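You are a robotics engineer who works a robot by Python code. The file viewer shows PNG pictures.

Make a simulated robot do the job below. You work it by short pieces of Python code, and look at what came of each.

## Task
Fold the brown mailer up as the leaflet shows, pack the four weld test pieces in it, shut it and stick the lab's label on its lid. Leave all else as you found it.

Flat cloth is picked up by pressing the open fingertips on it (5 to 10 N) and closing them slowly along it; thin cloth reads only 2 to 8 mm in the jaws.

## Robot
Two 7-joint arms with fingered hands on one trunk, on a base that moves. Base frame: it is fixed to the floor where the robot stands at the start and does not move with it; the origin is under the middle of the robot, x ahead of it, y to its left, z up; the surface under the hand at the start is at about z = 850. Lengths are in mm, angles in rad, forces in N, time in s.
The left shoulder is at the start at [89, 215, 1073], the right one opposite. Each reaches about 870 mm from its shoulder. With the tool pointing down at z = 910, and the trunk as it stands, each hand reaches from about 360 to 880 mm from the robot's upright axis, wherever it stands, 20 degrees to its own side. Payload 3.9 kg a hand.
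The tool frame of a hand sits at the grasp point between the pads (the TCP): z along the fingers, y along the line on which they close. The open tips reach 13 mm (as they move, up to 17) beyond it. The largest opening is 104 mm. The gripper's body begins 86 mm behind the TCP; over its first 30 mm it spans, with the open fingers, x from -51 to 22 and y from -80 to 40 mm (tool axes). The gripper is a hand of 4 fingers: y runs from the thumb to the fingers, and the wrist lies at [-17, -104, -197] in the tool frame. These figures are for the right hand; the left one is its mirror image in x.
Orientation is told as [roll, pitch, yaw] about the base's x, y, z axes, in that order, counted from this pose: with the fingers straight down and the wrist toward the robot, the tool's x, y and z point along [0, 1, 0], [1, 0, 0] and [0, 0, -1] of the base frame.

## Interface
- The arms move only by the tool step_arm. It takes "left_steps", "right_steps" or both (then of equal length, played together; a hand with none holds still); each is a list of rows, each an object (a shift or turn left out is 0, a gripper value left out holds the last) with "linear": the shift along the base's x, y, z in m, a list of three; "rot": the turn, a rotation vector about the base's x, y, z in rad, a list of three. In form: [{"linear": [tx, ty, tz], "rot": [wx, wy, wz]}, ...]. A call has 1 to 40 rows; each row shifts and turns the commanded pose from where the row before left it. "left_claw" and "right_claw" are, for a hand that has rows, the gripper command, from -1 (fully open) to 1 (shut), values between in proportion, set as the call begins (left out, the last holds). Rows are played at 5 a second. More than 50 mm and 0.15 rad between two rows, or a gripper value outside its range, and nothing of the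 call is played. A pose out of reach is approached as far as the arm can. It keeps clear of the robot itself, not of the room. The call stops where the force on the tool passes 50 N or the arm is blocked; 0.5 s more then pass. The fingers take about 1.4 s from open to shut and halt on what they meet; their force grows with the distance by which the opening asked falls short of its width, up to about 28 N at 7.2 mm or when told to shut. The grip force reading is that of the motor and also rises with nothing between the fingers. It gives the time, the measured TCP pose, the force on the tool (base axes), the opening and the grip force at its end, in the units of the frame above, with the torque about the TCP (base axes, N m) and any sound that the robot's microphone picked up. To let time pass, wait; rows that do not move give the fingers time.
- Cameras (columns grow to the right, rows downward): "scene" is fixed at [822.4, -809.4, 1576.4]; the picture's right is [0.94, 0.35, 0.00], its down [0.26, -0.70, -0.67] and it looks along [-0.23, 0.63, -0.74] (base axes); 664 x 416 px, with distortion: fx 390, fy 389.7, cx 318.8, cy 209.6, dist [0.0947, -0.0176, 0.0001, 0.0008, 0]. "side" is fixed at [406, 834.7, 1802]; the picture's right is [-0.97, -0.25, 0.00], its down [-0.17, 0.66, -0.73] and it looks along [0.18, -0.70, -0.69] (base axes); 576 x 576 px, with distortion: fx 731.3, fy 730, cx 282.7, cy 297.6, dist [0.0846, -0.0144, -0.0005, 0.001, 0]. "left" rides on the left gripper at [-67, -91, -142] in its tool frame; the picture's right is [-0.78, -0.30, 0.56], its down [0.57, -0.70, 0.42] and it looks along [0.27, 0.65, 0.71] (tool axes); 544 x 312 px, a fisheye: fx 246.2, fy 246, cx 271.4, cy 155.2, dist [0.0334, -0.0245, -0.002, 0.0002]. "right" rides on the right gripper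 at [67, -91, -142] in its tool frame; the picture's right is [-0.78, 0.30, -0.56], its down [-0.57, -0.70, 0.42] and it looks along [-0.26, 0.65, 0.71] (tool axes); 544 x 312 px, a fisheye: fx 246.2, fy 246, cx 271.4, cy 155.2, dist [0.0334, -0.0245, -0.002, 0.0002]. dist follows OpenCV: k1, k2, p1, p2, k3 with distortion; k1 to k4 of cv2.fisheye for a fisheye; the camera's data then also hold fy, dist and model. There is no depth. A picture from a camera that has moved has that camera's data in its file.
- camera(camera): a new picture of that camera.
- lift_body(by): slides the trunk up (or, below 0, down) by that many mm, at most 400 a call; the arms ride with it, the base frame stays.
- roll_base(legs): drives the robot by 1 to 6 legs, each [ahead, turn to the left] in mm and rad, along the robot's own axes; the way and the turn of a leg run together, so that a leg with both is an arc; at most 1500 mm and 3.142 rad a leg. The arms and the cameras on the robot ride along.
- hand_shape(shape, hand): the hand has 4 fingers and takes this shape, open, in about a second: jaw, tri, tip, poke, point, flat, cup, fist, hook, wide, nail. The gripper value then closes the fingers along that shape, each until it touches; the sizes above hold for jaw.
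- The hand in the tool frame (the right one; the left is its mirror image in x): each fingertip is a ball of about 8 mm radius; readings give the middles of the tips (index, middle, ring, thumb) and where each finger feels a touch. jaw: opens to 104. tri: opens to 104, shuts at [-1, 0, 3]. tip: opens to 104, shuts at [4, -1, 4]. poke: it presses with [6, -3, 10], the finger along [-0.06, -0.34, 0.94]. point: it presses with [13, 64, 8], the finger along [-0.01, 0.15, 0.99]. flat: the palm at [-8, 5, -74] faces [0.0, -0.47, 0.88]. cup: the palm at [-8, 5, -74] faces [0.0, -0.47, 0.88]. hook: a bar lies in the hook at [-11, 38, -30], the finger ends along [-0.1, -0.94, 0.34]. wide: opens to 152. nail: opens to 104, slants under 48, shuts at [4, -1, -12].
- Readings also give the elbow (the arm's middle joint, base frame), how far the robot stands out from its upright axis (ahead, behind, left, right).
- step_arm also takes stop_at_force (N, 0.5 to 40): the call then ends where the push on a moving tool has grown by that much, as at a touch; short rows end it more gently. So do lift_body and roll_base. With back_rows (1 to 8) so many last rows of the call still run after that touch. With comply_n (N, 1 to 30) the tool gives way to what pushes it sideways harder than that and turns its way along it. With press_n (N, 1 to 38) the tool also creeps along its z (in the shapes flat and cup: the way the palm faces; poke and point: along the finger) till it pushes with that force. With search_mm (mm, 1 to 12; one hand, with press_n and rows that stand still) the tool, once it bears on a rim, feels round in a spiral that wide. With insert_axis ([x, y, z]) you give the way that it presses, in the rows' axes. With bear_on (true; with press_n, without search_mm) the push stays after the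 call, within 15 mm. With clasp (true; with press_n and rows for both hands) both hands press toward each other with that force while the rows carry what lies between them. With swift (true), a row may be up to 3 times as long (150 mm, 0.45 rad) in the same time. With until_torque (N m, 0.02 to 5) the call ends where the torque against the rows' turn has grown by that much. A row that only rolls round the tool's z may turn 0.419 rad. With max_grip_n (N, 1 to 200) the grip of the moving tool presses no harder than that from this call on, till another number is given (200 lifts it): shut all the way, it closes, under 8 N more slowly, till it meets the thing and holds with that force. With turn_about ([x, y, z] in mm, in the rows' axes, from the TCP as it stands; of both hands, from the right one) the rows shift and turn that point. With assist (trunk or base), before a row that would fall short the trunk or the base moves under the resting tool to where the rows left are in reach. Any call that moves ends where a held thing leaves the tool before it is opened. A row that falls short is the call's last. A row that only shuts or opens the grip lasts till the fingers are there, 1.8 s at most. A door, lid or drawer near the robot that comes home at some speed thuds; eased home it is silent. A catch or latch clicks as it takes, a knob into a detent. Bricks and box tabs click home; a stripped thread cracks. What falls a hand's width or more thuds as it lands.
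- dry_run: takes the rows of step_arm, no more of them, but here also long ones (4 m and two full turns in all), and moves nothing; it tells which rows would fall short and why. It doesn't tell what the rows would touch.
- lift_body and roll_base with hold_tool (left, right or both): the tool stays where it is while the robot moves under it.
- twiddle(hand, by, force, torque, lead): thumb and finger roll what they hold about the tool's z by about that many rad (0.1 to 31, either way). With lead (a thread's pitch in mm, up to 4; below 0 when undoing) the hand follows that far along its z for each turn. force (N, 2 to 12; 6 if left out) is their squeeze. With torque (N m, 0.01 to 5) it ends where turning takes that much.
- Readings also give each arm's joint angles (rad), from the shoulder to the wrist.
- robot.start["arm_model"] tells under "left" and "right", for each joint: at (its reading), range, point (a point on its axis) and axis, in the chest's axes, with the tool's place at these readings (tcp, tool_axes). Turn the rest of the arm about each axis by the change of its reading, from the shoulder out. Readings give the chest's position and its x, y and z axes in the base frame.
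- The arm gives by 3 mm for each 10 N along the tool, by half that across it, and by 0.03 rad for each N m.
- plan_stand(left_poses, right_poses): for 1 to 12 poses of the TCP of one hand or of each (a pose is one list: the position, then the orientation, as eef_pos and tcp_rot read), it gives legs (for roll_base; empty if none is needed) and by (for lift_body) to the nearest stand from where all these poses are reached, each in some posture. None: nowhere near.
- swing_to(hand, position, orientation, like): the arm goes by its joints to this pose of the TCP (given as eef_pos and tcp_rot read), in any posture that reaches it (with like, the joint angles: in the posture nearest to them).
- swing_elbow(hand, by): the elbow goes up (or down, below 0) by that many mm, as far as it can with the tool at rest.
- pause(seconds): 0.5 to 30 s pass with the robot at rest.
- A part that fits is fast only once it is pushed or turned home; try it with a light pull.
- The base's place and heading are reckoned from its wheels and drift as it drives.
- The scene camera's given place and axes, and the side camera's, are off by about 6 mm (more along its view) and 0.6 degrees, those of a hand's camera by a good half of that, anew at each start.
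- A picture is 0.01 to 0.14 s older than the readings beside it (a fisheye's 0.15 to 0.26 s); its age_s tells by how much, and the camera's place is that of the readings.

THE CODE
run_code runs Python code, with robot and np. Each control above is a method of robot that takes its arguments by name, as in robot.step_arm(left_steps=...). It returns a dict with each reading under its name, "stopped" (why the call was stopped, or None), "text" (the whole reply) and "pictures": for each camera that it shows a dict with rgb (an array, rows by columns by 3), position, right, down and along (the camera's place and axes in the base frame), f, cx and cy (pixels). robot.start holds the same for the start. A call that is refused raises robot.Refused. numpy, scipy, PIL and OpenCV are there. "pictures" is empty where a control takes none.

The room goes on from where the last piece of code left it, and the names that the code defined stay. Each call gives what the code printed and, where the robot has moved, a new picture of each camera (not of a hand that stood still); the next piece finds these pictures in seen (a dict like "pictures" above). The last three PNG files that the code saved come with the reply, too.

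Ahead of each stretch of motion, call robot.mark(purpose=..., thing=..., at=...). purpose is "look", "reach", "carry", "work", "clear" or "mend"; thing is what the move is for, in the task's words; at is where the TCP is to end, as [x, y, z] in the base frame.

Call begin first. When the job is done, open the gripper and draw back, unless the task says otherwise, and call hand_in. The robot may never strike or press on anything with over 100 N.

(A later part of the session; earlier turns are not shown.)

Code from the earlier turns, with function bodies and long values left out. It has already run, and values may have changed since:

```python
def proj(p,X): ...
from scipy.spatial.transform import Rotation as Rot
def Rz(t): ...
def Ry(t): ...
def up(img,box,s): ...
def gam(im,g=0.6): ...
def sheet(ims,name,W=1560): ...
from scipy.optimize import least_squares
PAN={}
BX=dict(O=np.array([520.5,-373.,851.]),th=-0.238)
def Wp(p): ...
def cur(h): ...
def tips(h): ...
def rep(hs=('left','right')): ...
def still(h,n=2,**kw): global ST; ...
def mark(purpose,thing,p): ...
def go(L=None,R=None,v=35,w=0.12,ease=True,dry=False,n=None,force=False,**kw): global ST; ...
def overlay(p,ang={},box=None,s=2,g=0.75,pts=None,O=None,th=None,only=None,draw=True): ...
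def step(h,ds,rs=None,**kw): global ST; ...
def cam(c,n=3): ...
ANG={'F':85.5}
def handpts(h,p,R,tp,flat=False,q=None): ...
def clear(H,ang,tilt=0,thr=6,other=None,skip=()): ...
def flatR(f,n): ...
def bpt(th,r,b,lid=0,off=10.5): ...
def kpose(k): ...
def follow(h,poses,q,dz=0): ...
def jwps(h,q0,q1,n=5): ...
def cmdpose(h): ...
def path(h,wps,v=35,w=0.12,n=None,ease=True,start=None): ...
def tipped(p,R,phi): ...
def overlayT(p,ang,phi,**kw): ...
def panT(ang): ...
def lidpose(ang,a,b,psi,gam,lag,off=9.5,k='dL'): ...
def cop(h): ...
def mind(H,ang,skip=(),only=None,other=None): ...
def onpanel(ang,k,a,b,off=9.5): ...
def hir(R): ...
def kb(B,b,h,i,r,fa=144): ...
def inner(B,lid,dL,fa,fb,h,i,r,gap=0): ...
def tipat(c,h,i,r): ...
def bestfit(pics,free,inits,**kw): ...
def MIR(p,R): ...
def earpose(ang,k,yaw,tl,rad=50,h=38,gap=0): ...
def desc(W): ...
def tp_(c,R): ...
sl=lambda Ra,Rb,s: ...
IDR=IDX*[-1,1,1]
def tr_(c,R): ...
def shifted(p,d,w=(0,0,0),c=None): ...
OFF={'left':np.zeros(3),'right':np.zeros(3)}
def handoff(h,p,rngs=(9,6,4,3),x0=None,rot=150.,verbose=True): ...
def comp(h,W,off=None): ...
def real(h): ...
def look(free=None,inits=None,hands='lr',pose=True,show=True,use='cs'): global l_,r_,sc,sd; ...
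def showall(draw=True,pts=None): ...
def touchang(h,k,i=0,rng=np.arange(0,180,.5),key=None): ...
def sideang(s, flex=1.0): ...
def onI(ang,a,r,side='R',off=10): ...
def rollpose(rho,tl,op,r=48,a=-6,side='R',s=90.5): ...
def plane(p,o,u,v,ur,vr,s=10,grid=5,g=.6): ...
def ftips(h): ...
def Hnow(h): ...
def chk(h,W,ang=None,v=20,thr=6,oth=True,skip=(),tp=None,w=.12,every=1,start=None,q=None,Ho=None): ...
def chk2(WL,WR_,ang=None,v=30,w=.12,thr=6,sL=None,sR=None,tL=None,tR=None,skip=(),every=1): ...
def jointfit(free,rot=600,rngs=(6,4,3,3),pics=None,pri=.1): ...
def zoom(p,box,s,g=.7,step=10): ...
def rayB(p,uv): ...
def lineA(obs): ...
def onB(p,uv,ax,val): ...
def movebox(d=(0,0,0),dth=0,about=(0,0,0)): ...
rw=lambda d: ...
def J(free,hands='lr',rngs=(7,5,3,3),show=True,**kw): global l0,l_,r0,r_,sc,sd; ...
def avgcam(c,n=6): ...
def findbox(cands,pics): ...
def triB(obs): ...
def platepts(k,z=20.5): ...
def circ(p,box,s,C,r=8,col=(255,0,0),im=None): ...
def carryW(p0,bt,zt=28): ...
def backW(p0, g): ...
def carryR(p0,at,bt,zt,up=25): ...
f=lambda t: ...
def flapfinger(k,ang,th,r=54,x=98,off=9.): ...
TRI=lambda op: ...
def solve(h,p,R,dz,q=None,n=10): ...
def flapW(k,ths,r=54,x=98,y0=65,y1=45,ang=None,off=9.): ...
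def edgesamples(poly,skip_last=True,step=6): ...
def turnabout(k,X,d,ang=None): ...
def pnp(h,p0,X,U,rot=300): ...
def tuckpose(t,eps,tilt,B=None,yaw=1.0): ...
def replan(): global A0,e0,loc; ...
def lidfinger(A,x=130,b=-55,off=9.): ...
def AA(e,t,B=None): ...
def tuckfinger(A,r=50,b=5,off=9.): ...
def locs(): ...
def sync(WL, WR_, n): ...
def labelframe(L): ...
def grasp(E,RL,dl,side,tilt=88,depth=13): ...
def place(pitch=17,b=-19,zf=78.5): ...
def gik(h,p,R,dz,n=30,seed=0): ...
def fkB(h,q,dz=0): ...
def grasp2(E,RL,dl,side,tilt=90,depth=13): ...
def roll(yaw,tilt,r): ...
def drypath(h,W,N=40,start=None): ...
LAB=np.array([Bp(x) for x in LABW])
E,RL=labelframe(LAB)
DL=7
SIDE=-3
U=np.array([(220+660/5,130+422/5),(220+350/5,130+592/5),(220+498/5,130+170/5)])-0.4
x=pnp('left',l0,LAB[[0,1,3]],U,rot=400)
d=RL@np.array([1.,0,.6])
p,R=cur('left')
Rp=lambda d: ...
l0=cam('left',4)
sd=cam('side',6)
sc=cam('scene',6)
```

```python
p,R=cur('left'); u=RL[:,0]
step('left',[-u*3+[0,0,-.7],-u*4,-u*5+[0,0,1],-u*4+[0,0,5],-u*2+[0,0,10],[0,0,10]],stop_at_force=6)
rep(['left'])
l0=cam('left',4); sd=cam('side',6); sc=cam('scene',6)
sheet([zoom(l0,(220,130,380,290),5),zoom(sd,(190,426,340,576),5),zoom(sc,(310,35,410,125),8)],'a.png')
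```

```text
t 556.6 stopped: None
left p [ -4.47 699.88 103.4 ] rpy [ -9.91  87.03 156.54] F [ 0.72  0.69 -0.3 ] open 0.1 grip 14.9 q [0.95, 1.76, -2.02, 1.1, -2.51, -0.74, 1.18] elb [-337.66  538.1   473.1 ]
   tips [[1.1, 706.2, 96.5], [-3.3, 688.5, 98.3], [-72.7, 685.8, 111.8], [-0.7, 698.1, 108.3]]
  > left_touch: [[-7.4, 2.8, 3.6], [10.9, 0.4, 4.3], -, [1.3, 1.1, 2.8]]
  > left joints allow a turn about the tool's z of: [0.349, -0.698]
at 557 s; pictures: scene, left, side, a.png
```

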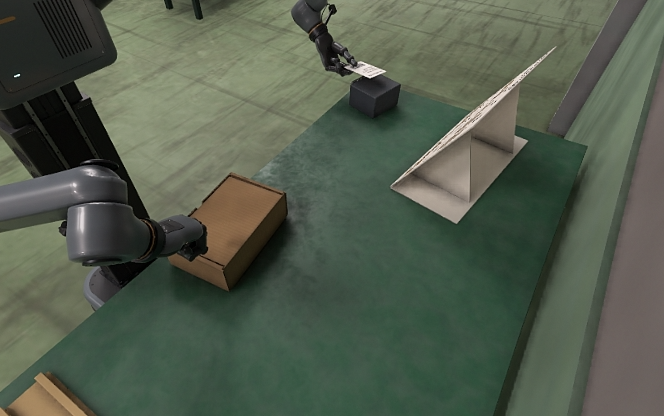

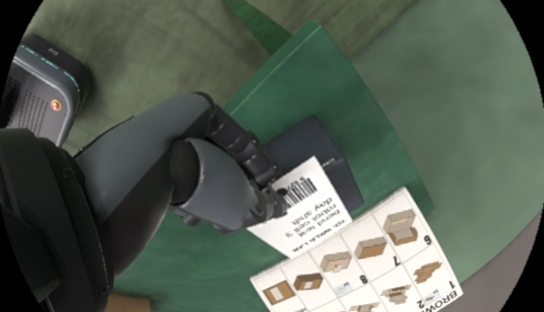

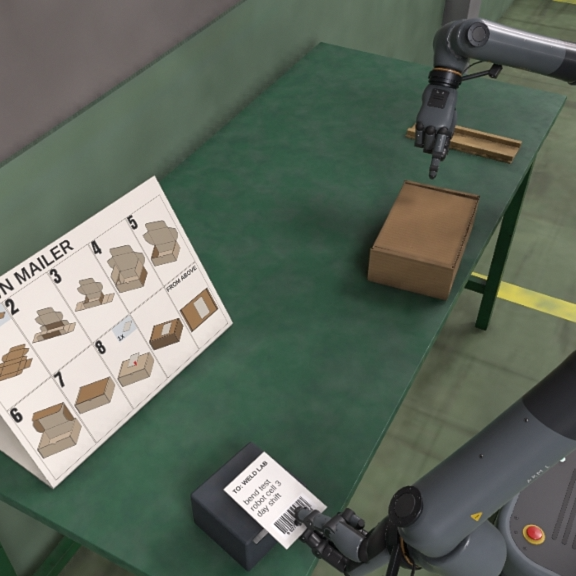

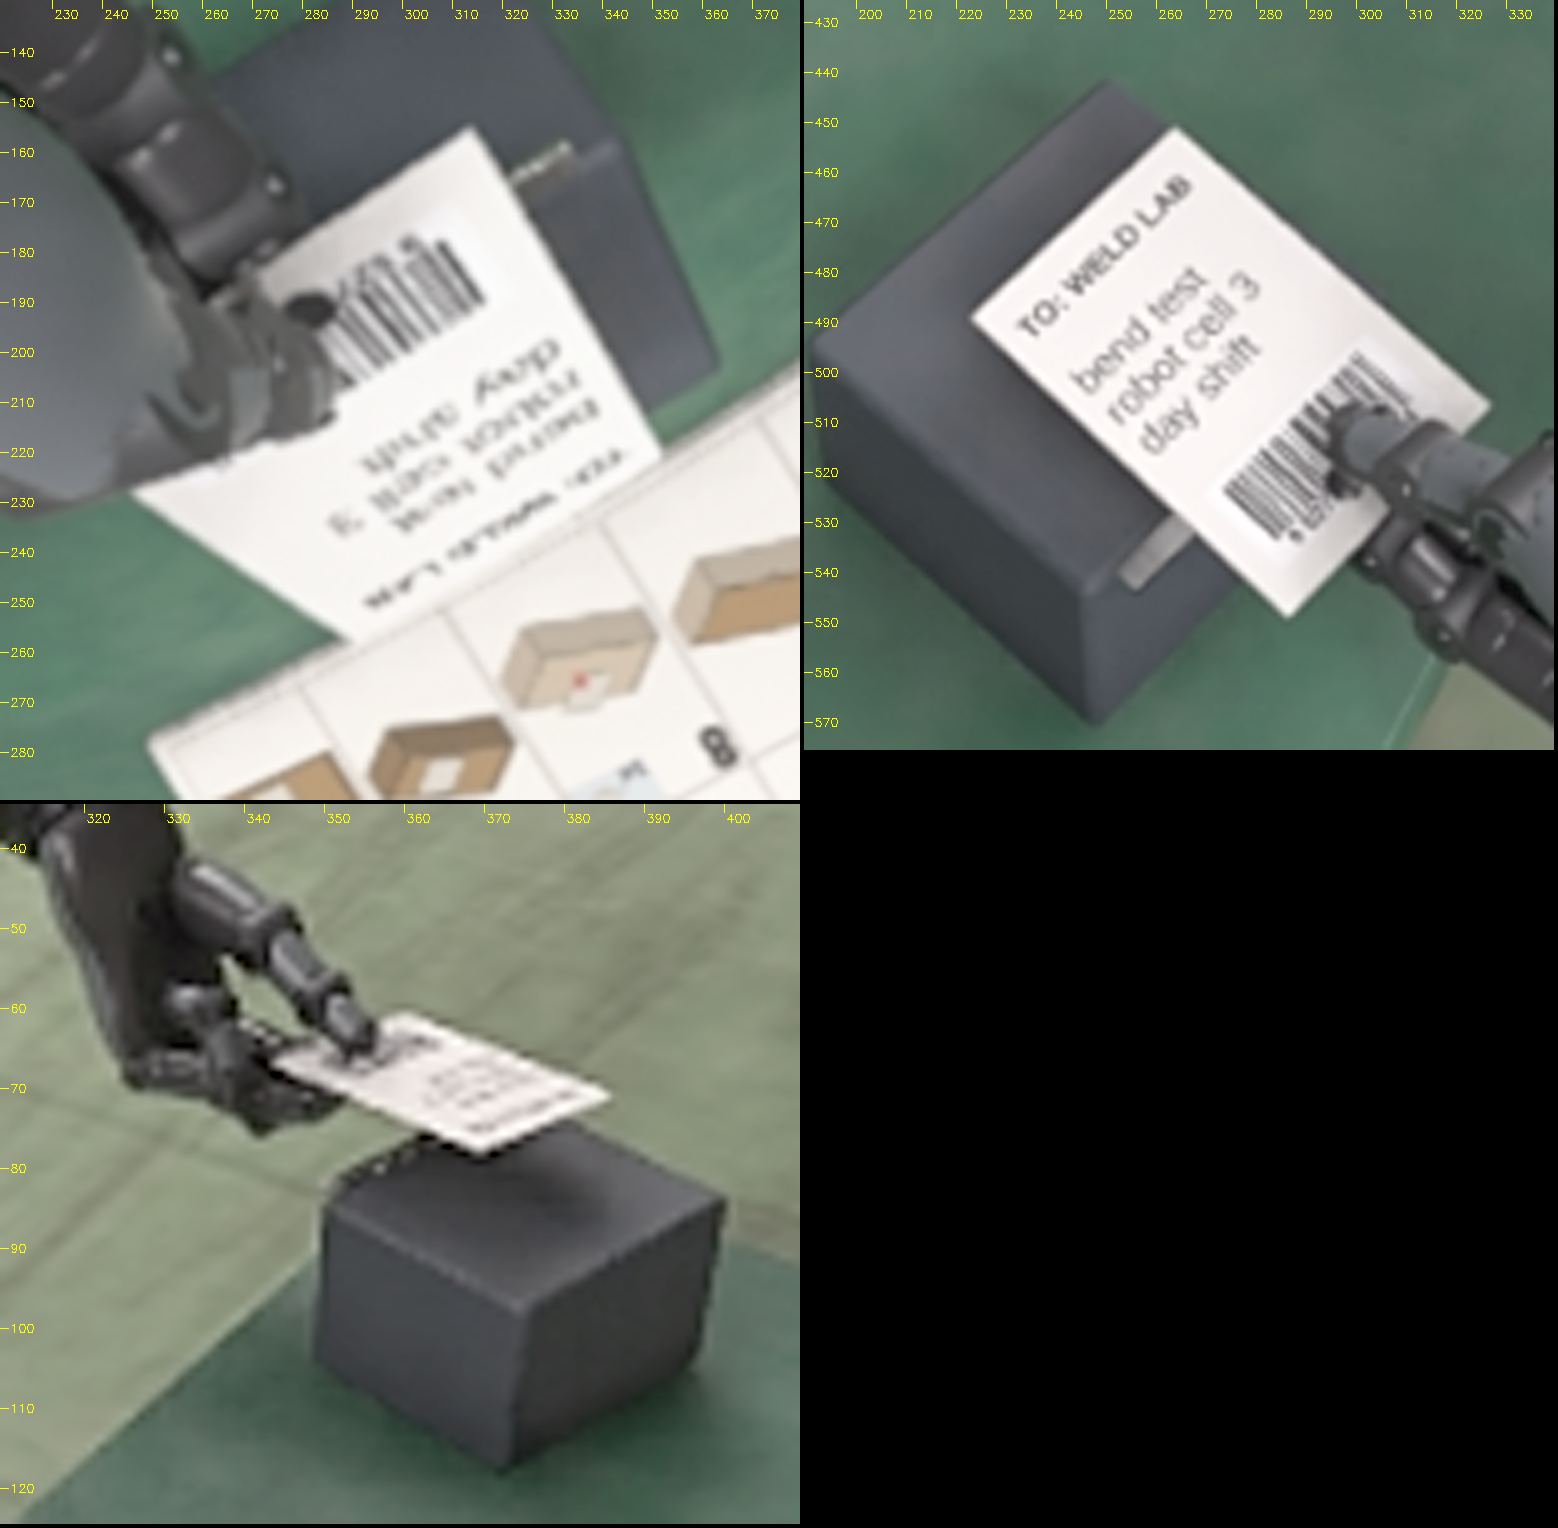

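```python
def fitlabel(obs,x0):
    # obs: list of (pic,corner index,uv); label frame: x along its length from the near edge, y to the left
    C=np.array([[115,38.2,0],[115,-38.2,0],[0,-38.2,0],[0,38.2,0.]])
    def pts(x): return x[:3]+C@Rot.from_rotvec(x[3:]).as_matrix().T
    r=least_squares(lambda x:np.concatenate([proj(p,Wp(pts(x)[i])[None])[0]-np.array(u) for p,i,u in obs]),x0,x_scale=[1,1,1,.01,.01,.01])
    print('res',np.abs(r.fun).max().round(2)); return r.x[:3],Rot.from_rotvec(r.x[3:]).as_matrix(),pts(r.x)
obs=[(sd,i,u) for i,u in enumerate([(223,489.2),(263.7,450.7),(327,506.7),(286.2,549.2)])]+[(sc,i,u) for i,u in enumerate([(386,71),(369.5,78),(343.3,66.5),(360,60.5)])]
El,Rl,Cn=fitlabel(obs,np.r_[-15,700,100,0,0,-.36]); print(Cn.round(1),Rot.from_matrix(Rl).as_euler('ZYX',degrees=True))
p,R=real('left'); EH=R.T@(El-p); RH=R.T@Rl; print('in tool',EH,RH.round(3))
sheet([overlay(shifted(l0,OFF['left']),ANG,(220,130,380,290),s=5,pts=Cn,draw=False)],'a.png')
```

```text
res 0.51
[[104.6 697.5 104.4]
 [ 76.1 626.9 110.6]
 [-30.5 669.2 101.9]
 [ -2.  739.8  95.7]] [-21.63  -4.34  -4.69]
in tool [ -2.92   4.2  -10.55] [[ 0.14 -0.98 -0.1 ]
 [-0.13  0.08 -0.99]
 [ 0.98  0.15 -0.11]]
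at 557 s; pictures: a.png
```

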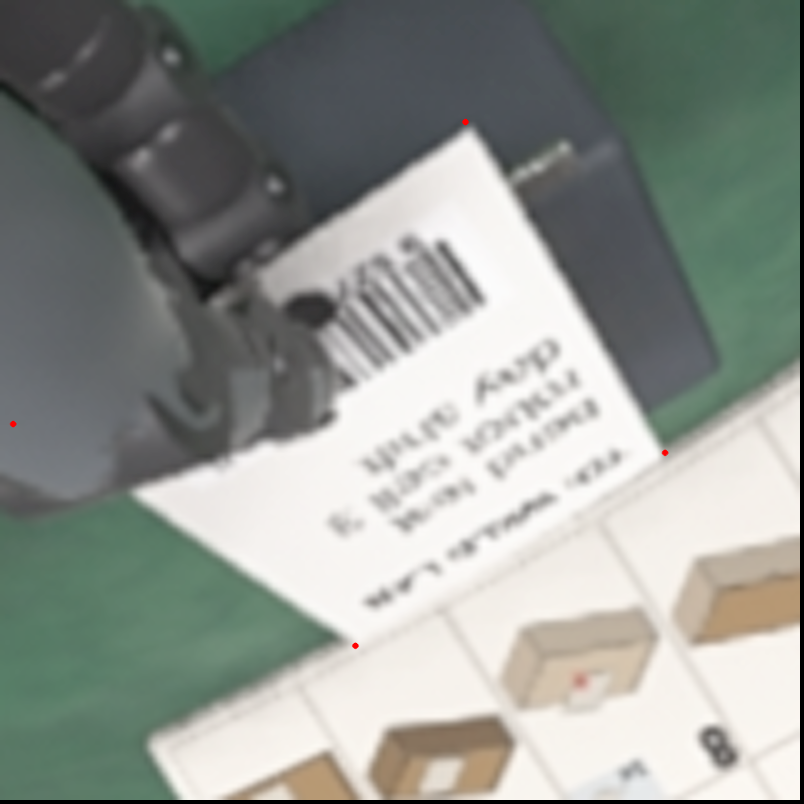

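```python
def toolfor(Eq,Rq): R=Rq@RH.T; return Eq-R@EH,R
def lab(pitch,far,yaw=0):
    Rq=Rz(np.radians(yaw))@Ry(np.radians(pitch)); return toolfor(np.array(far,float)-Rq@[115,0,0],Rq)
TRIc=ftips('left')
for th in (14,17,20,23):
    P=lab(th,[57.5,-19,79.5]); print(th,P[0].round(0),clear(handpts('left',*P,TRIc),ANG,thr=12),'open',clear(handpts('left',*P,TRI(10)),ANG,thr=8))
TH=19
W=[lab(-2,[88,640,135],-20),lab(5,[75,420,150],-12),lab(15,[62,130,135],-3),lab(TH,[57.5,-19,112]),lab(TH,[57.5,-19,98])]
q=chk('left',W,v=38,thr=25,every=2)
go(L=comp('left',W),v=38,dry=True);
print(real('right')[0]+real('right')[1]@IDR)
```

```text
14 [-42. -21. 107.] {'middle/F': 0.8, 'middle1/F': 1.6, 'ring1/F': 8.9, 'ring/F': 10.4, 'middle/lid': 5.3, 'middle1/lid': 6.4, 'middle/tuck': 5.3, 'middle1/tuck': 6.4} open {'middle/F': -2.8, 'middle1/F': 2.5, 'middle/lid': 1.1, 'middle1/lid': 6.9, 'middle/tuck': 1.1, 'middle1/tuck': 6.9}
17 [-41. -21. 112.] {'middle/F': 7.7, 'middle1/F': 7.0, 'middle/lid': 11.7, 'middle1/lid': 11.7, 'middle/tuck': 11.7, 'middle1/tuck': 11.7} open {'middle/F': 4.2, 'middle1/F': 6.2, 'middle/lid': 7.8, 'middle/tuck': 7.8}
20 [-39. -21. 117.] {} open {}
23 [-37. -21. 122.] {} open {}
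0 [ -6. 699. 102.] e 0.0 [ 0.94  1.76 -2.02  1.09 -2.5  -0.75  1.18] {}
2 [ -9. 680. 130.] e 0.0 [ 1.03  1.93 -1.96  1.35 -2.69 -0.53  1.23] {}
4 [-14. 627. 146.] e 0.0 [ 0.78  2.08 -1.61  1.69 -2.81 -0.27  1.36] {}
6 [-19. 561. 155.] e 0.0 [ 0.52  2.17 -1.29  1.96 -2.79 -0.04  1.44] {}
8 [-24. 490. 160.] e 0.0 [ 0.37  2.21 -1.06  2.15 -2.6   0.18  1.37] {}
10 [-27. 423. 162.] e 0.0 [ 0.39  2.15 -0.94  2.29 -2.45  0.44  1.3 ] {}
12 [-30. 357. 163.] e 0.0 [ 0.45  1.98 -0.86  2.38 -2.37  0.75  1.28] {}
14 [-33. 291. 164.] e 0.0 [ 0.55  1.71 -0.82  2.41 -2.36  1.1   1.28] {}
16 [-35. 226. 164.] e 0.0 [ 0.67  1.39 -0.86  2.37 -2.4   1.43  1.31] {}
18 [-37. 160. 164.] e 0.0 [ 0.8   1.08 -0.92  2.27 -2.44  1.67  1.36] {}
20 [-38.  87. 164.] e 0.0 [ 0.91  0.79 -0.99  2.1  -2.48  1.83  1.42] {}
22 [-39.   7. 158.] e 0.0 [ 1.01  0.5  -1.03  1.85 -2.52  1.89  1.45] {}
24 [-40. -21. 145.] e 0.0 [ 1.02  0.4  -1.05  1.74 -2.53  1.88  1.46] {}
25 [-40. -21. 134.] e 0.0 [ 1.01  0.4  -1.06  1.73 -2.55  1.86  1.47] {}
25 ['every row is in reach']
[ 19.88 -83.65 125.06]
at 557 s; pictures: scene, side
```

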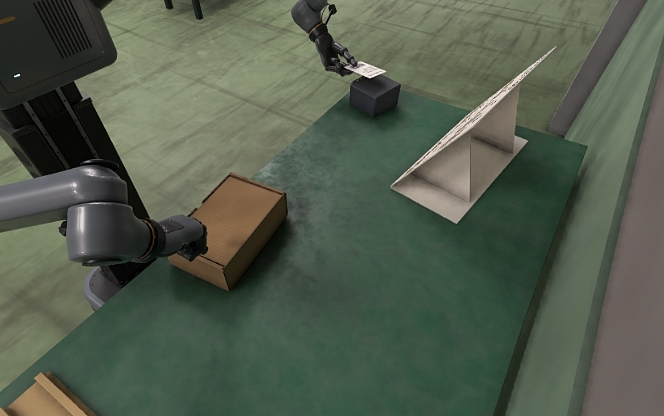

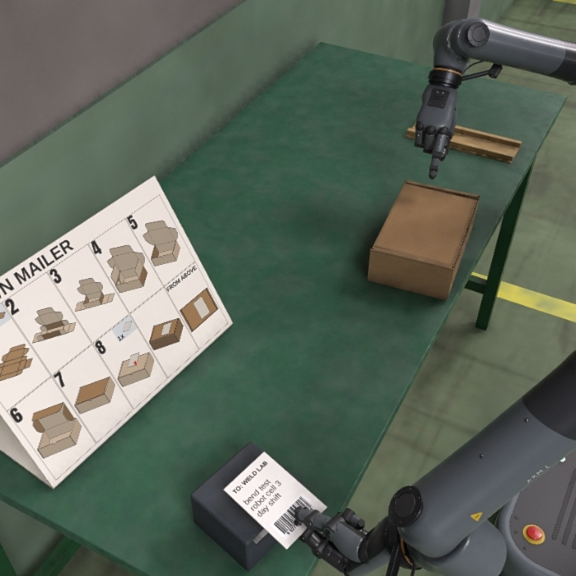

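```python
TH=18
W=[lab(-2,[92,640,135],-20),lab(5,[90,420,150],-12),lab(15,[68,130,135],-3),lab(TH,[57.5,-15,112]),lab(TH,[57.5,-15,99])]
go(L=comp('left',W),v=36)
rep(['left'])
l0=cam('left',4); sd=cam('side',6); sc=cam('scene',6); r0=cam('right',4)
p,R=real('left'); Cn=p+(EH+np.array([[115,38.2,0],[115,-38.2,0],[0,-38.2,0],[0,38.2,0.]])@RH.T)@R.T; print(Cn.round(1))
sheet([overlay(shifted(l0,OFF['left']),ANG,s=2.8,pts=Cn)],'a.png')
sheet([overlay(sd,ANG,(355,165,495,310),s=5.5,pts=Cn,draw=False),overlay(sc,ANG,(150,160,300,300),s=5,pts=Cn,draw=False),overlay(shifted(r0,OFF['right']),ANG,(130,0,370,240),s=3.5,pts=Cn)],'b.png')
```

```text
t 562.6 stopped: None
left p [-39.52 -19.74 136.1 ] rpy [-17.88  63.66 169.72] F [ 0.61 -0.03  0.3 ] open 0.1 grip 15.0 q [1.23, 0.47, -1.27, 1.71, -2.31, 1.72, 1.63] elb [-133.68  265.37  356.1 ]
   tips [[-39.4, -11.3, 129.2], [-36.9, -29.4, 128.6], [-92.8, -59.2, 161.9], [-33.8, -20.4, 139.0]]
  > left_touch: [[-8.1, 1.4, 3.4], [10.0, 0.8, 3.0], -, [0.6, 0.1, 3.0]]
  > left joints allow a turn about the tool's z of: [1.745, -1.222]
[[ 55.8  19.3  99.3]
 [ 55.9 -57.1  99.6]
 [-53.  -57.1 136.3]
 [-53.1  19.3 136.1]]
at 563 s; pictures: scene, left, side, a.png, b.png
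```

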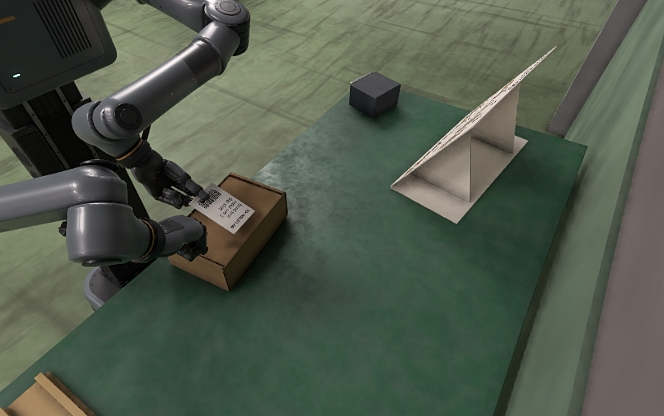

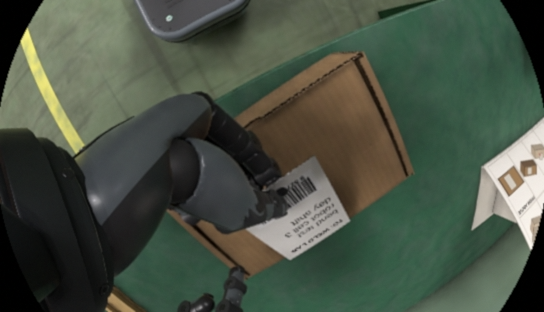

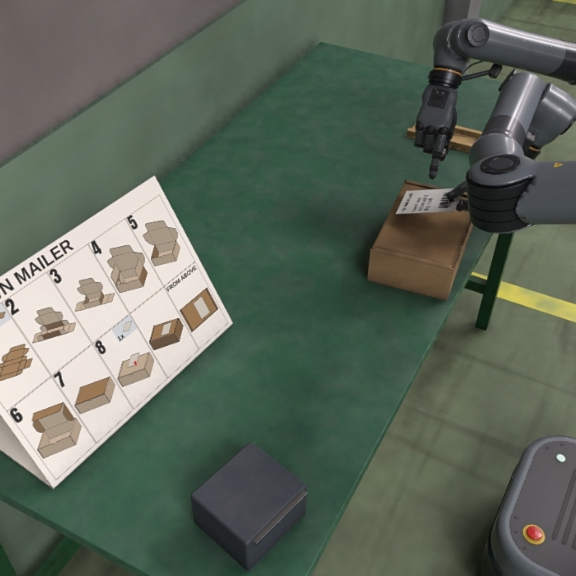

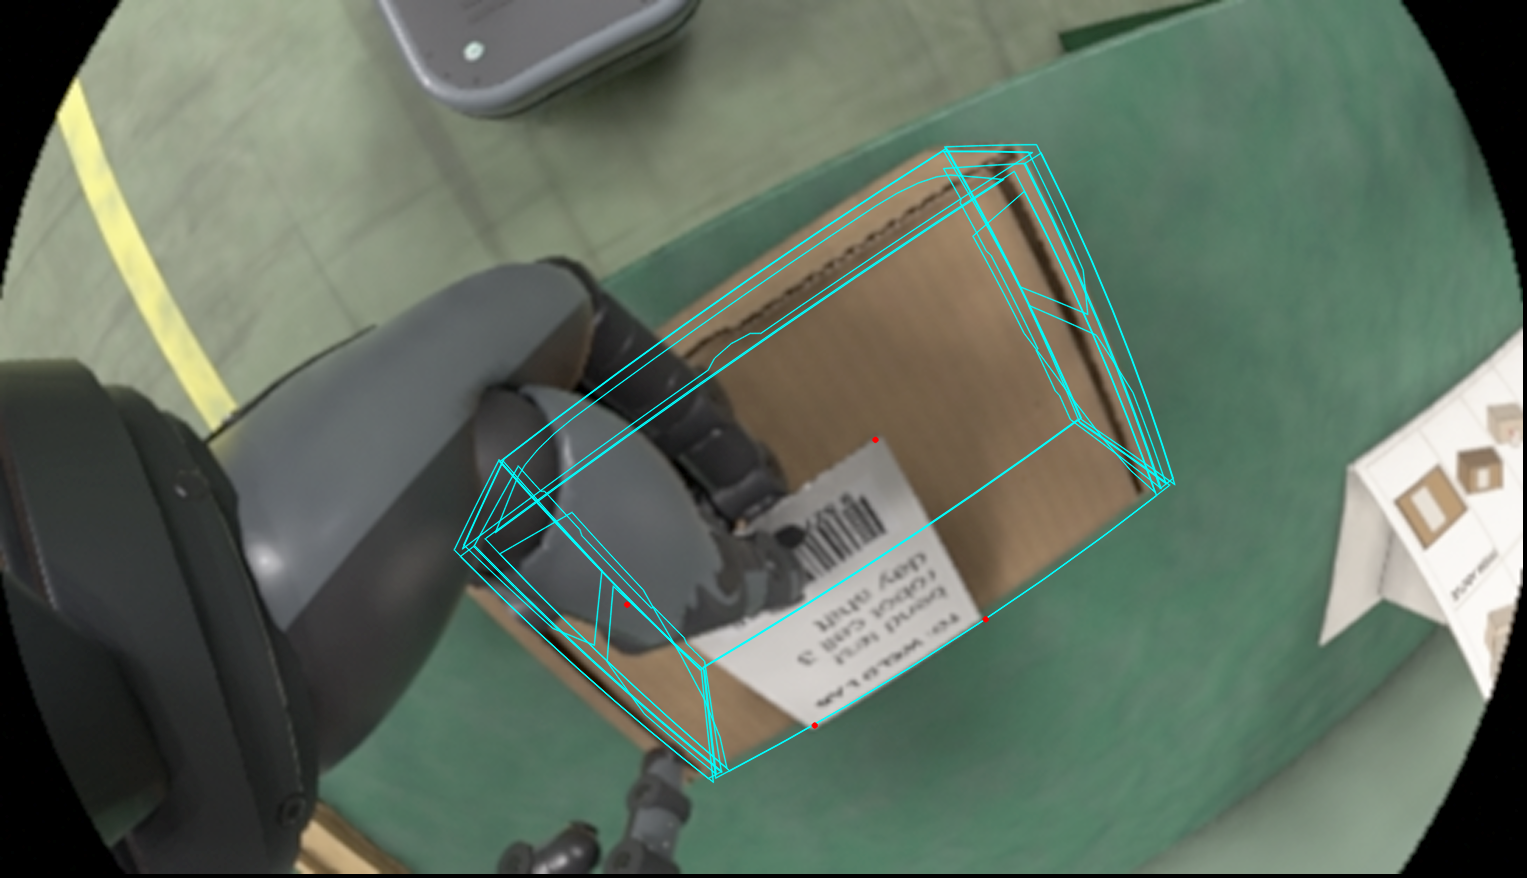

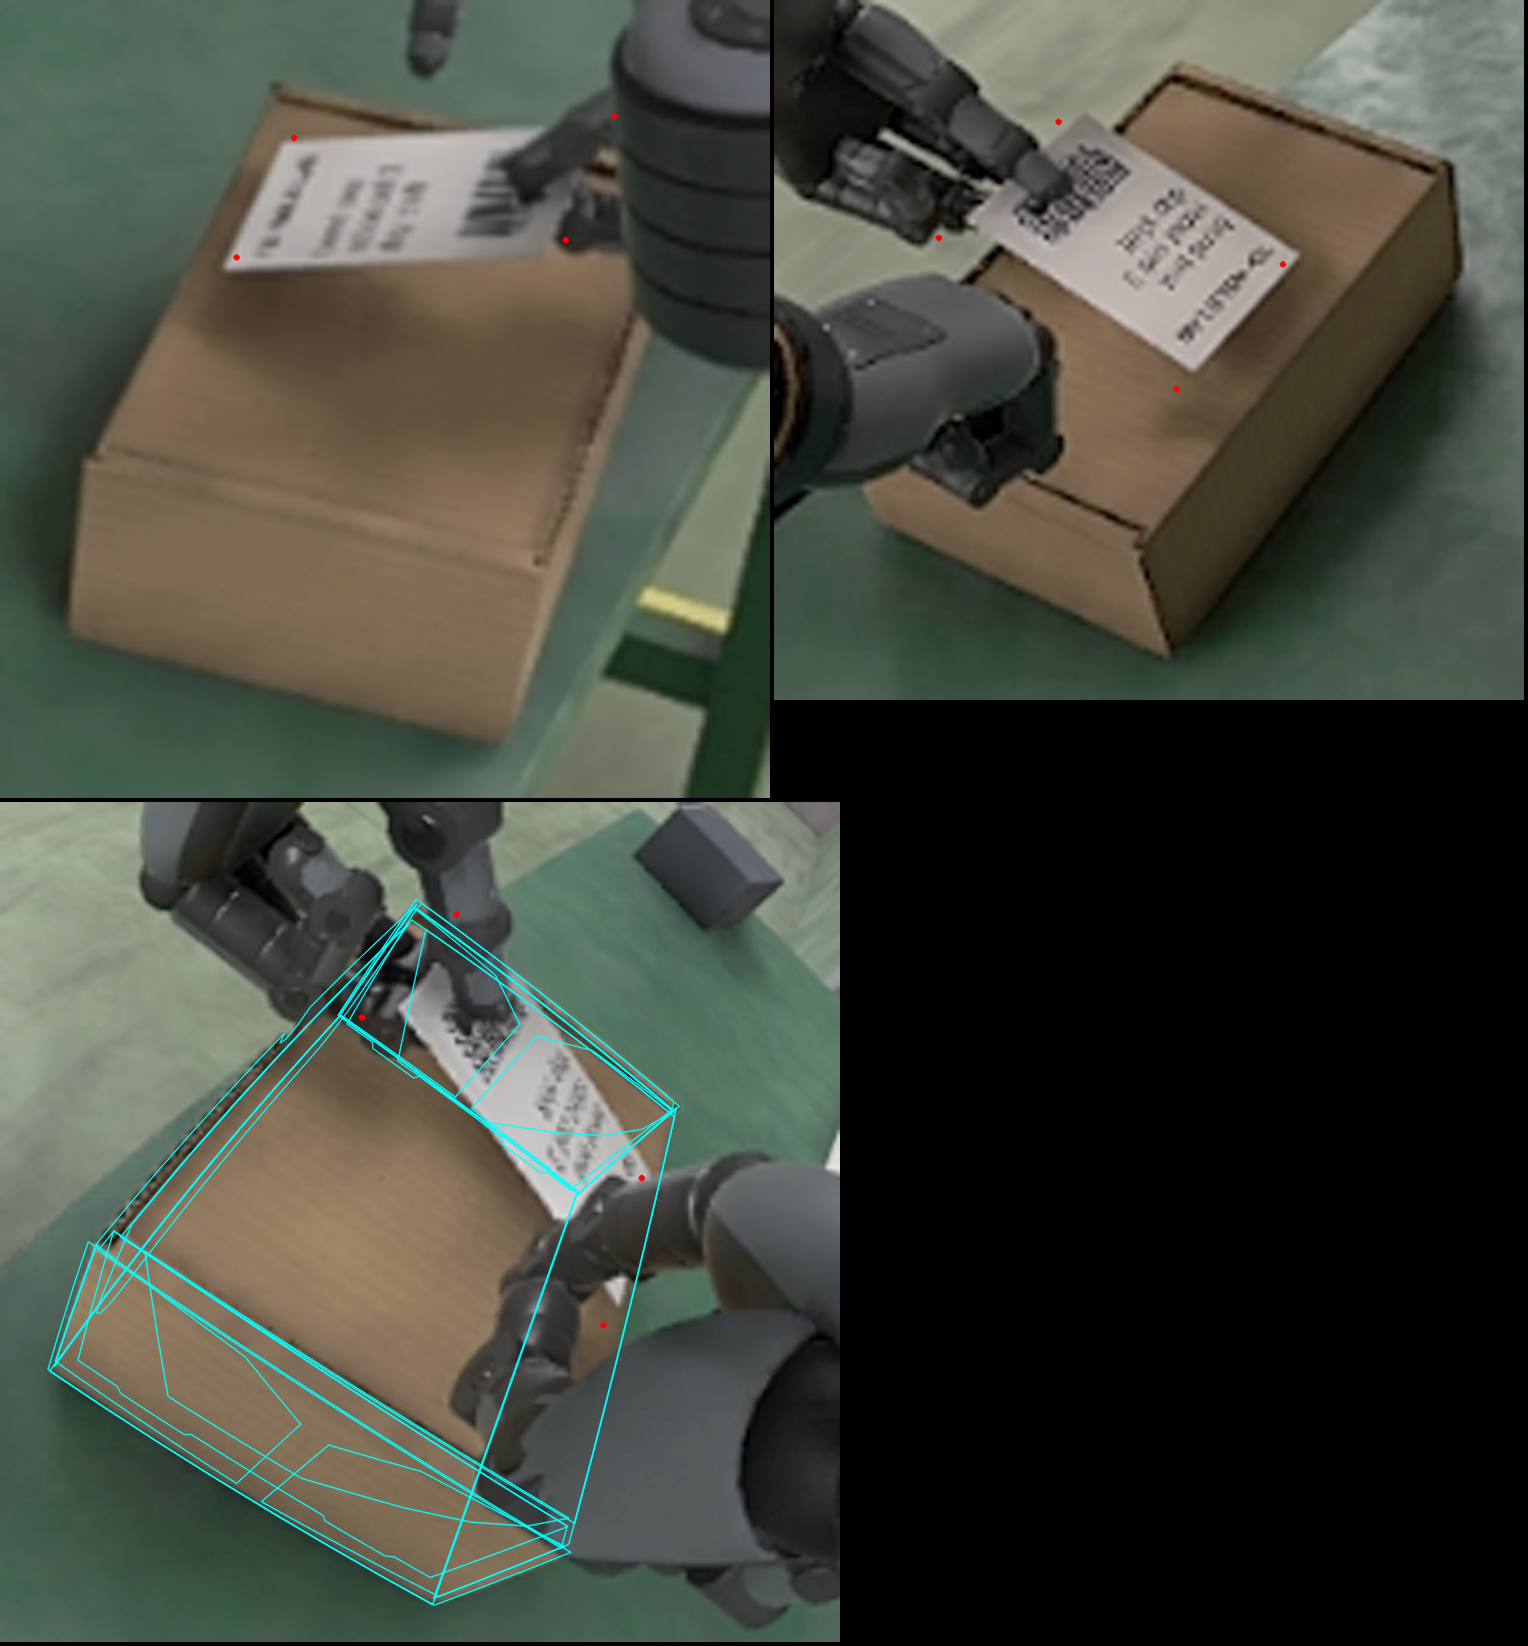

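```python
import inspect
print(OFF,BX,ANG)
rep()
```

```text
{'left': array([-2. , -0.8, -1. ]), 'right': array([ 3.5,  9.7, -2. ])} {'O': array([ 433.21, -338.28,  850.2 ]), 'th': np.float64(-0.12121642296307175)} {'F': 90.5, 'phi': 0.0, 'B': 90.0, 'lid': 91.5, 'tuck': 88.0, 'dL': 91.0, 'eFL': 88.67276552539217, 'eBL': 89.0, 'dR': 92.15920396622536, 'eFR': 89.0, 'eBR': 88.0, 'SR': 90.0, 'TR': 90.0, 'IR': 90.0, 'SL': 90.0, 'TL': 90.0, 'IL': 90.0}
t 562.6 stopped: None
left p [-39.52 -19.74 136.1 ] rpy [-17.88  63.66 169.72] F [ 0.61 -0.03  0.3 ] open 0.1 grip 15.0 q [1.23, 0.47, -1.27, 1.71, -2.31, 1.72, 1.63] elb [-133.68  265.37  356.1 ]
   tips [[-39.4, -11.3, 129.2], [-36.9, -29.4, 128.6], [-92.8, -59.2, 161.9], [-33.8, -20.4, 139.0]]
right p [  26.97 -157.01  126.7 ] rpy [ 0.06  0.23 88.25] F [-0.15 -0.42 -0.2 ] open 95.8 grip 0.0 q [0.75, 0.67, -0.51, 1.52, 1.5, -1.52, -1.01] elb [-300.15 -343.73  276.1 ]
   tips [[15.7, -94.7, 126.3], [37.8, -164.6, 183.5], [56.9, -167.3, 188.3], [9.6, -125.8, 152.1]]
  > left_touch: [[-8.1, 1.4, 3.4], [10.0, 0.8, 3.0], -, [0.6, 0.1, 3.0]]
  > left joints allow a turn about the tool's z of: [1.745, -1.222]
at 563 s; pictures: none, as the robot has not moved
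```

```python
print(EH,RH)
sd=cam('side',6); sc=cam('scene',6); l0=cam('left',4); r0=cam('right',4)
sheet([gam(up(sd['rgb'],(0,0,576,576),1),.8),gam(up(sc['rgb'],(0,0,664,416),1),.8),gam(up(l0['rgb'],(0,0,544,312),1),.8),gam(up(r0['rgb'],(0,0,544,312),1),.8)],'a.png',W=1260)
sheet([zoom(sd,(370,150,490,260),6),zoom(sc,(160,160,290,270),6)],'b.png')
```

```text
[ -2.92   4.2  -10.55] [[ 0.14 -0.99 -0.1 ]
 [-0.13  0.08 -0.99]
 [ 0.98  0.15 -0.11]]
at 563 s; pictures: a.png, b.png
```

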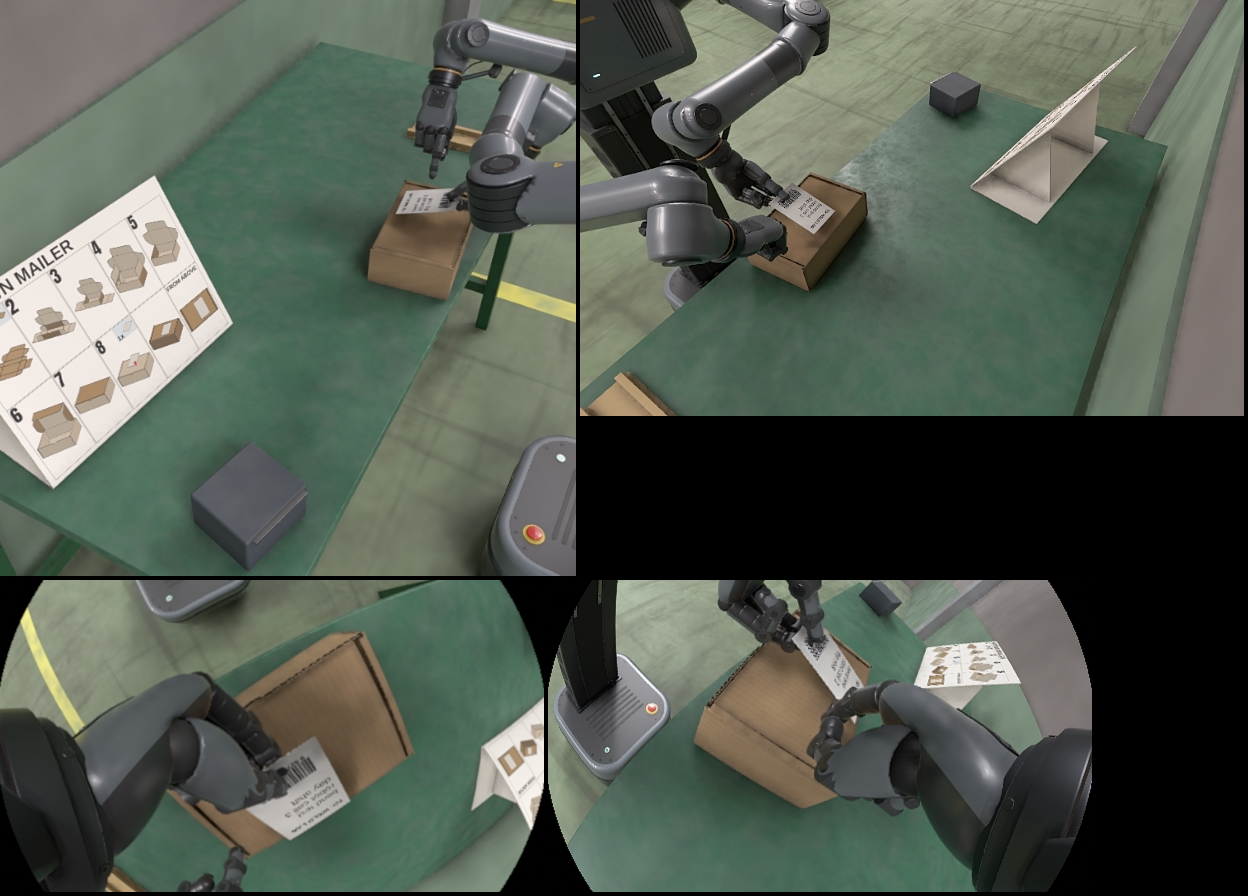

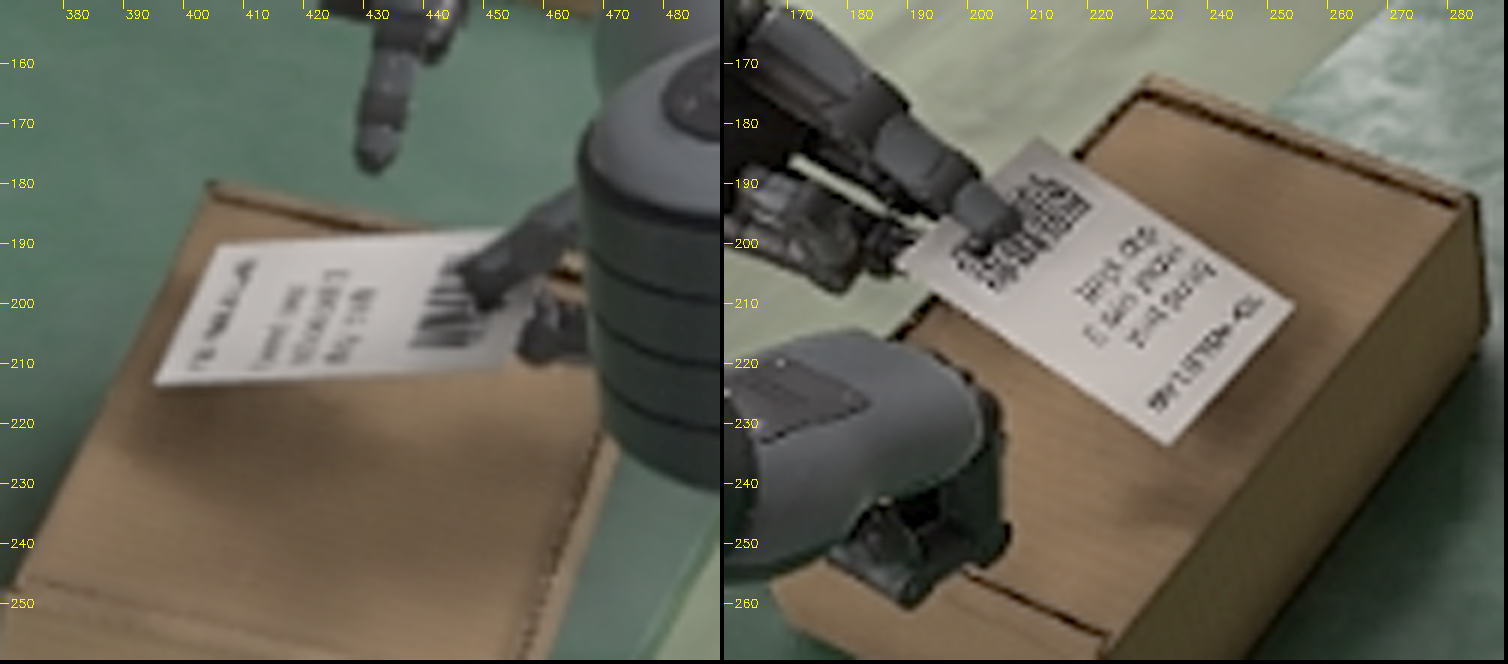

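```python
obs=[(sd,0,(395.0,213.8)),(sd,1,(405.5,190.0)),(sc,0,(254.7,210.7)),(sc,1,(233.6,233.8)),(sc,3,(211.7,182.2)),(sc,2,(188.3,203.5))]
E,Rq,C=fitlabel(obs,np.r_[-50,-15,134,0,.31,0]); print(E,np.degrees(Rot.from_matrix(Rq).as_euler('xyz')),C.round(1))
p,R=real('left'); Em=p+R@EH; Rm=R@RH; Cm=Em+np.array([[115,38.2,0],[115,-38.2,0],[0,-38.2,0],[0,38.2,0.]])@Rm.T; print(Cm.round(1))
print(triB([(sd,(395.0,213.8)),(sc,(254.7,210.7))]),triB([(sd,(405.5,190.0)),(sc,(233.6,233.8))]))
print(PAN['lid'],PAN['F'],PAN['SL'],PAN['B'])
sheet([overlay(sd,ANG,(350,160,500,310),5,pts=C,only=['lid','F','B','SL','SR','TL','TR']),overlay(sc,ANG,(150,160,300,310),5,pts=C,only=['lid','F','B','SL','SR','TL','TR'])],'a.png')
sheet([zoom(sd,(160,270,235,345),10),zoom(sd,(100,310,175,400),8)],'b.png')
```

```text
res 1.01
[-50.62  -6.6  134.16] [-4.14 16.96 -1.85] [[ 59.8  27.9  98. ]
 [ 58.9 -48.3 103.3]
 [-51.  -44.7 136.8]
 [-50.2  31.5 131.5]]
[[ 55.8  19.3  99.3]
 [ 55.9 -57.1  99.6]
 [-53.  -57.1 136.3]
 [-53.1  19.3 136.1]]
(array([58.64, 27.36, 98.19]), [[-0.1, 0.0], [-0.1, -0.0]]) (array([ 59.17, -48.55, 103.4 ]), [[-0.0, 0.0], [-0.1, -0.0]])
('B', (154.5, 0), (0, -1, 0), [(154.5, 109.5), (303.5, 109.5), (303.5, -109.5), (154.5, -109.5)]) ('base', (-76.5, 0), (0, 1, 0), [(-76.5, 117), (-154, 117), (-154, 10), (-147, 7), (-144, 0), (-147, -7), (-154, -10), (-154, -117), (-76.5, -117)]) ('base', (0, 119.5), (1, 0, 0), [(-77.3, 119.5), (-77.3, 198), (77.3, 198), (77.3, 119.5)]) ('base', (76.5, 0), (0, -1, 0), [(76.5, 117), (154.5, 117), (154.5, -117), (76.5, -117)])
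at 563 s; pictures: a.png, b.png
```

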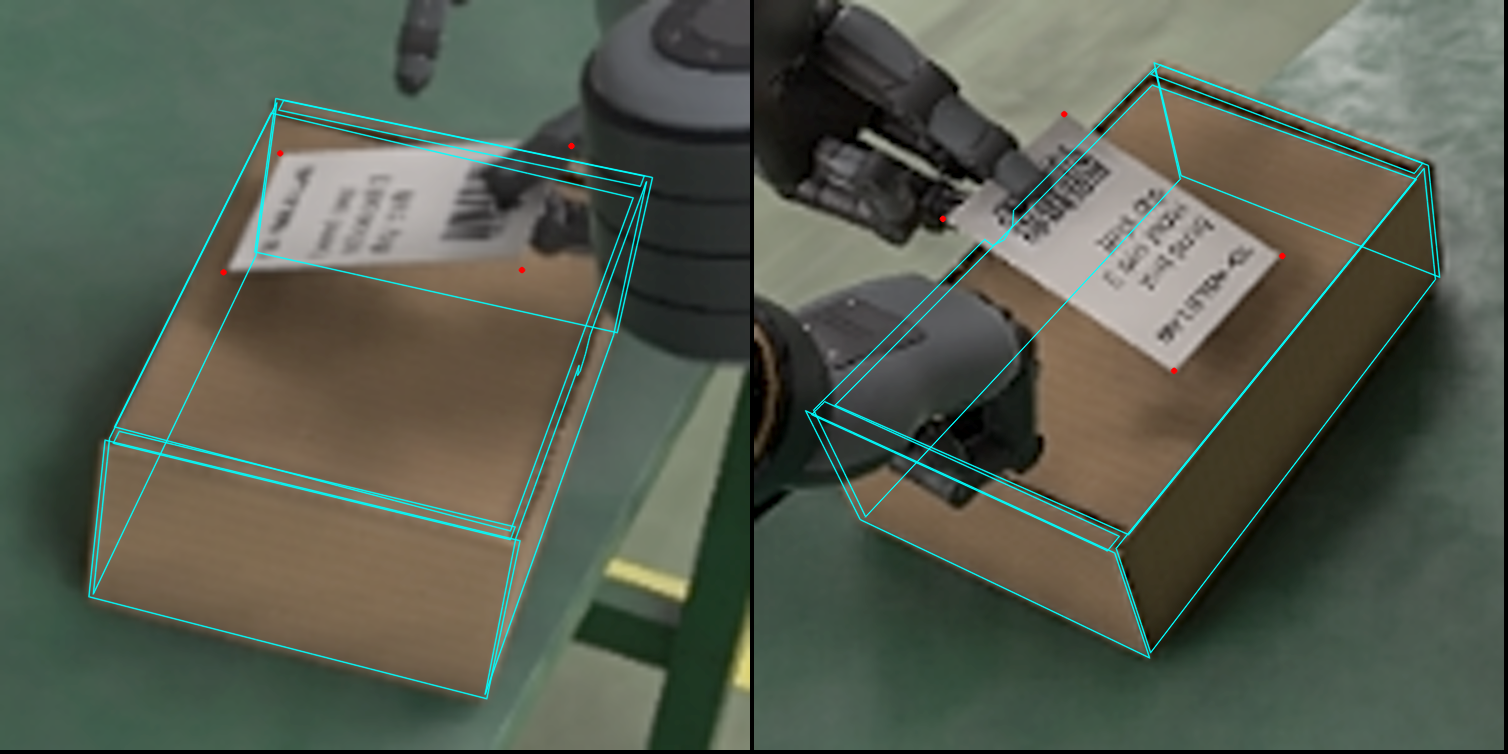

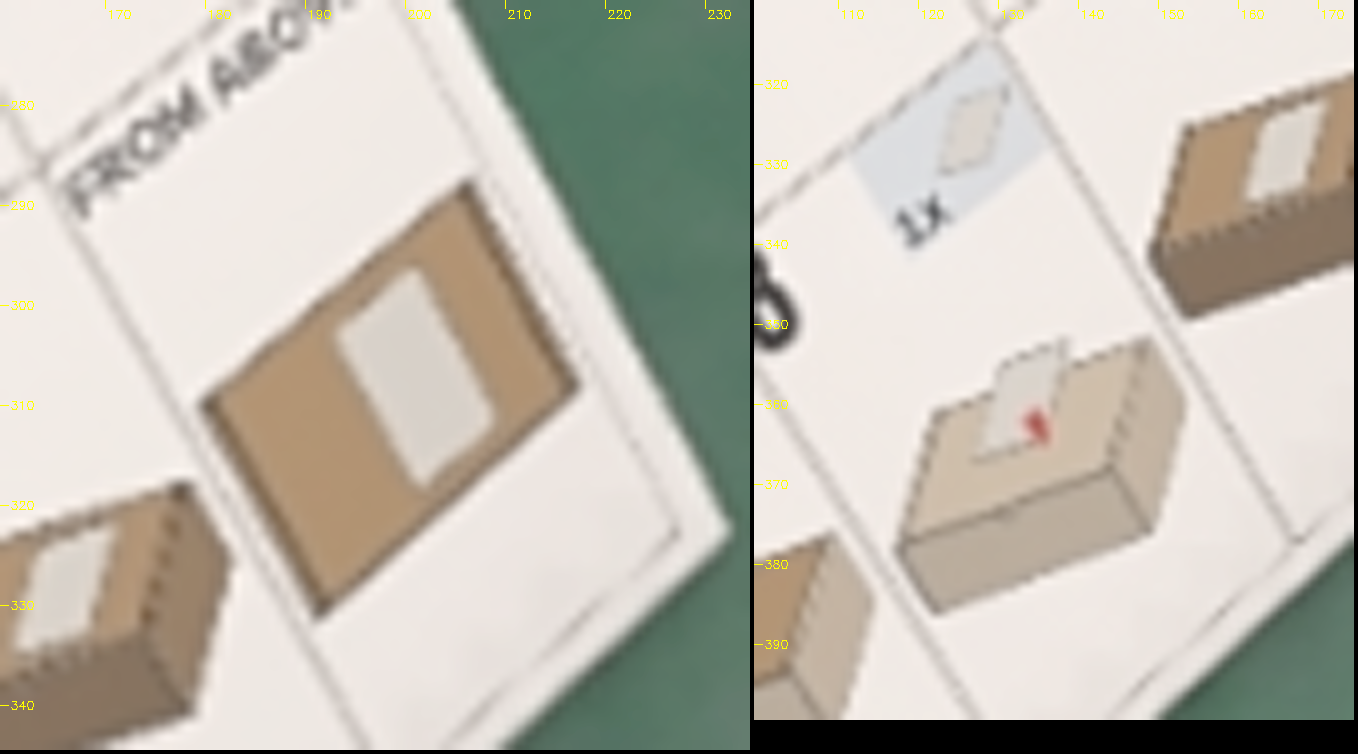

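```python
sheet([zoom(l0,(230,140,370,275),6),zoom(r0,(220,30,340,160),5)],'a.png')
sheet([overlay(l0,ANG,(150,30,440,300),3,pts=np.r_[C,Cm-OFF['left']],only=['lid','F','B','SL','SR','TL','TR']),overlay(r0,ANG,(130,20,350,250),3,pts=np.r_[C],only=['lid','F','B','SL','SR','TL','TR'])],'b.png')
sheet([zoom(sd,(385,180,470,225),16)],'c.png')
```

```text
at 563 s; pictures: a.png, b.png, c.png
```

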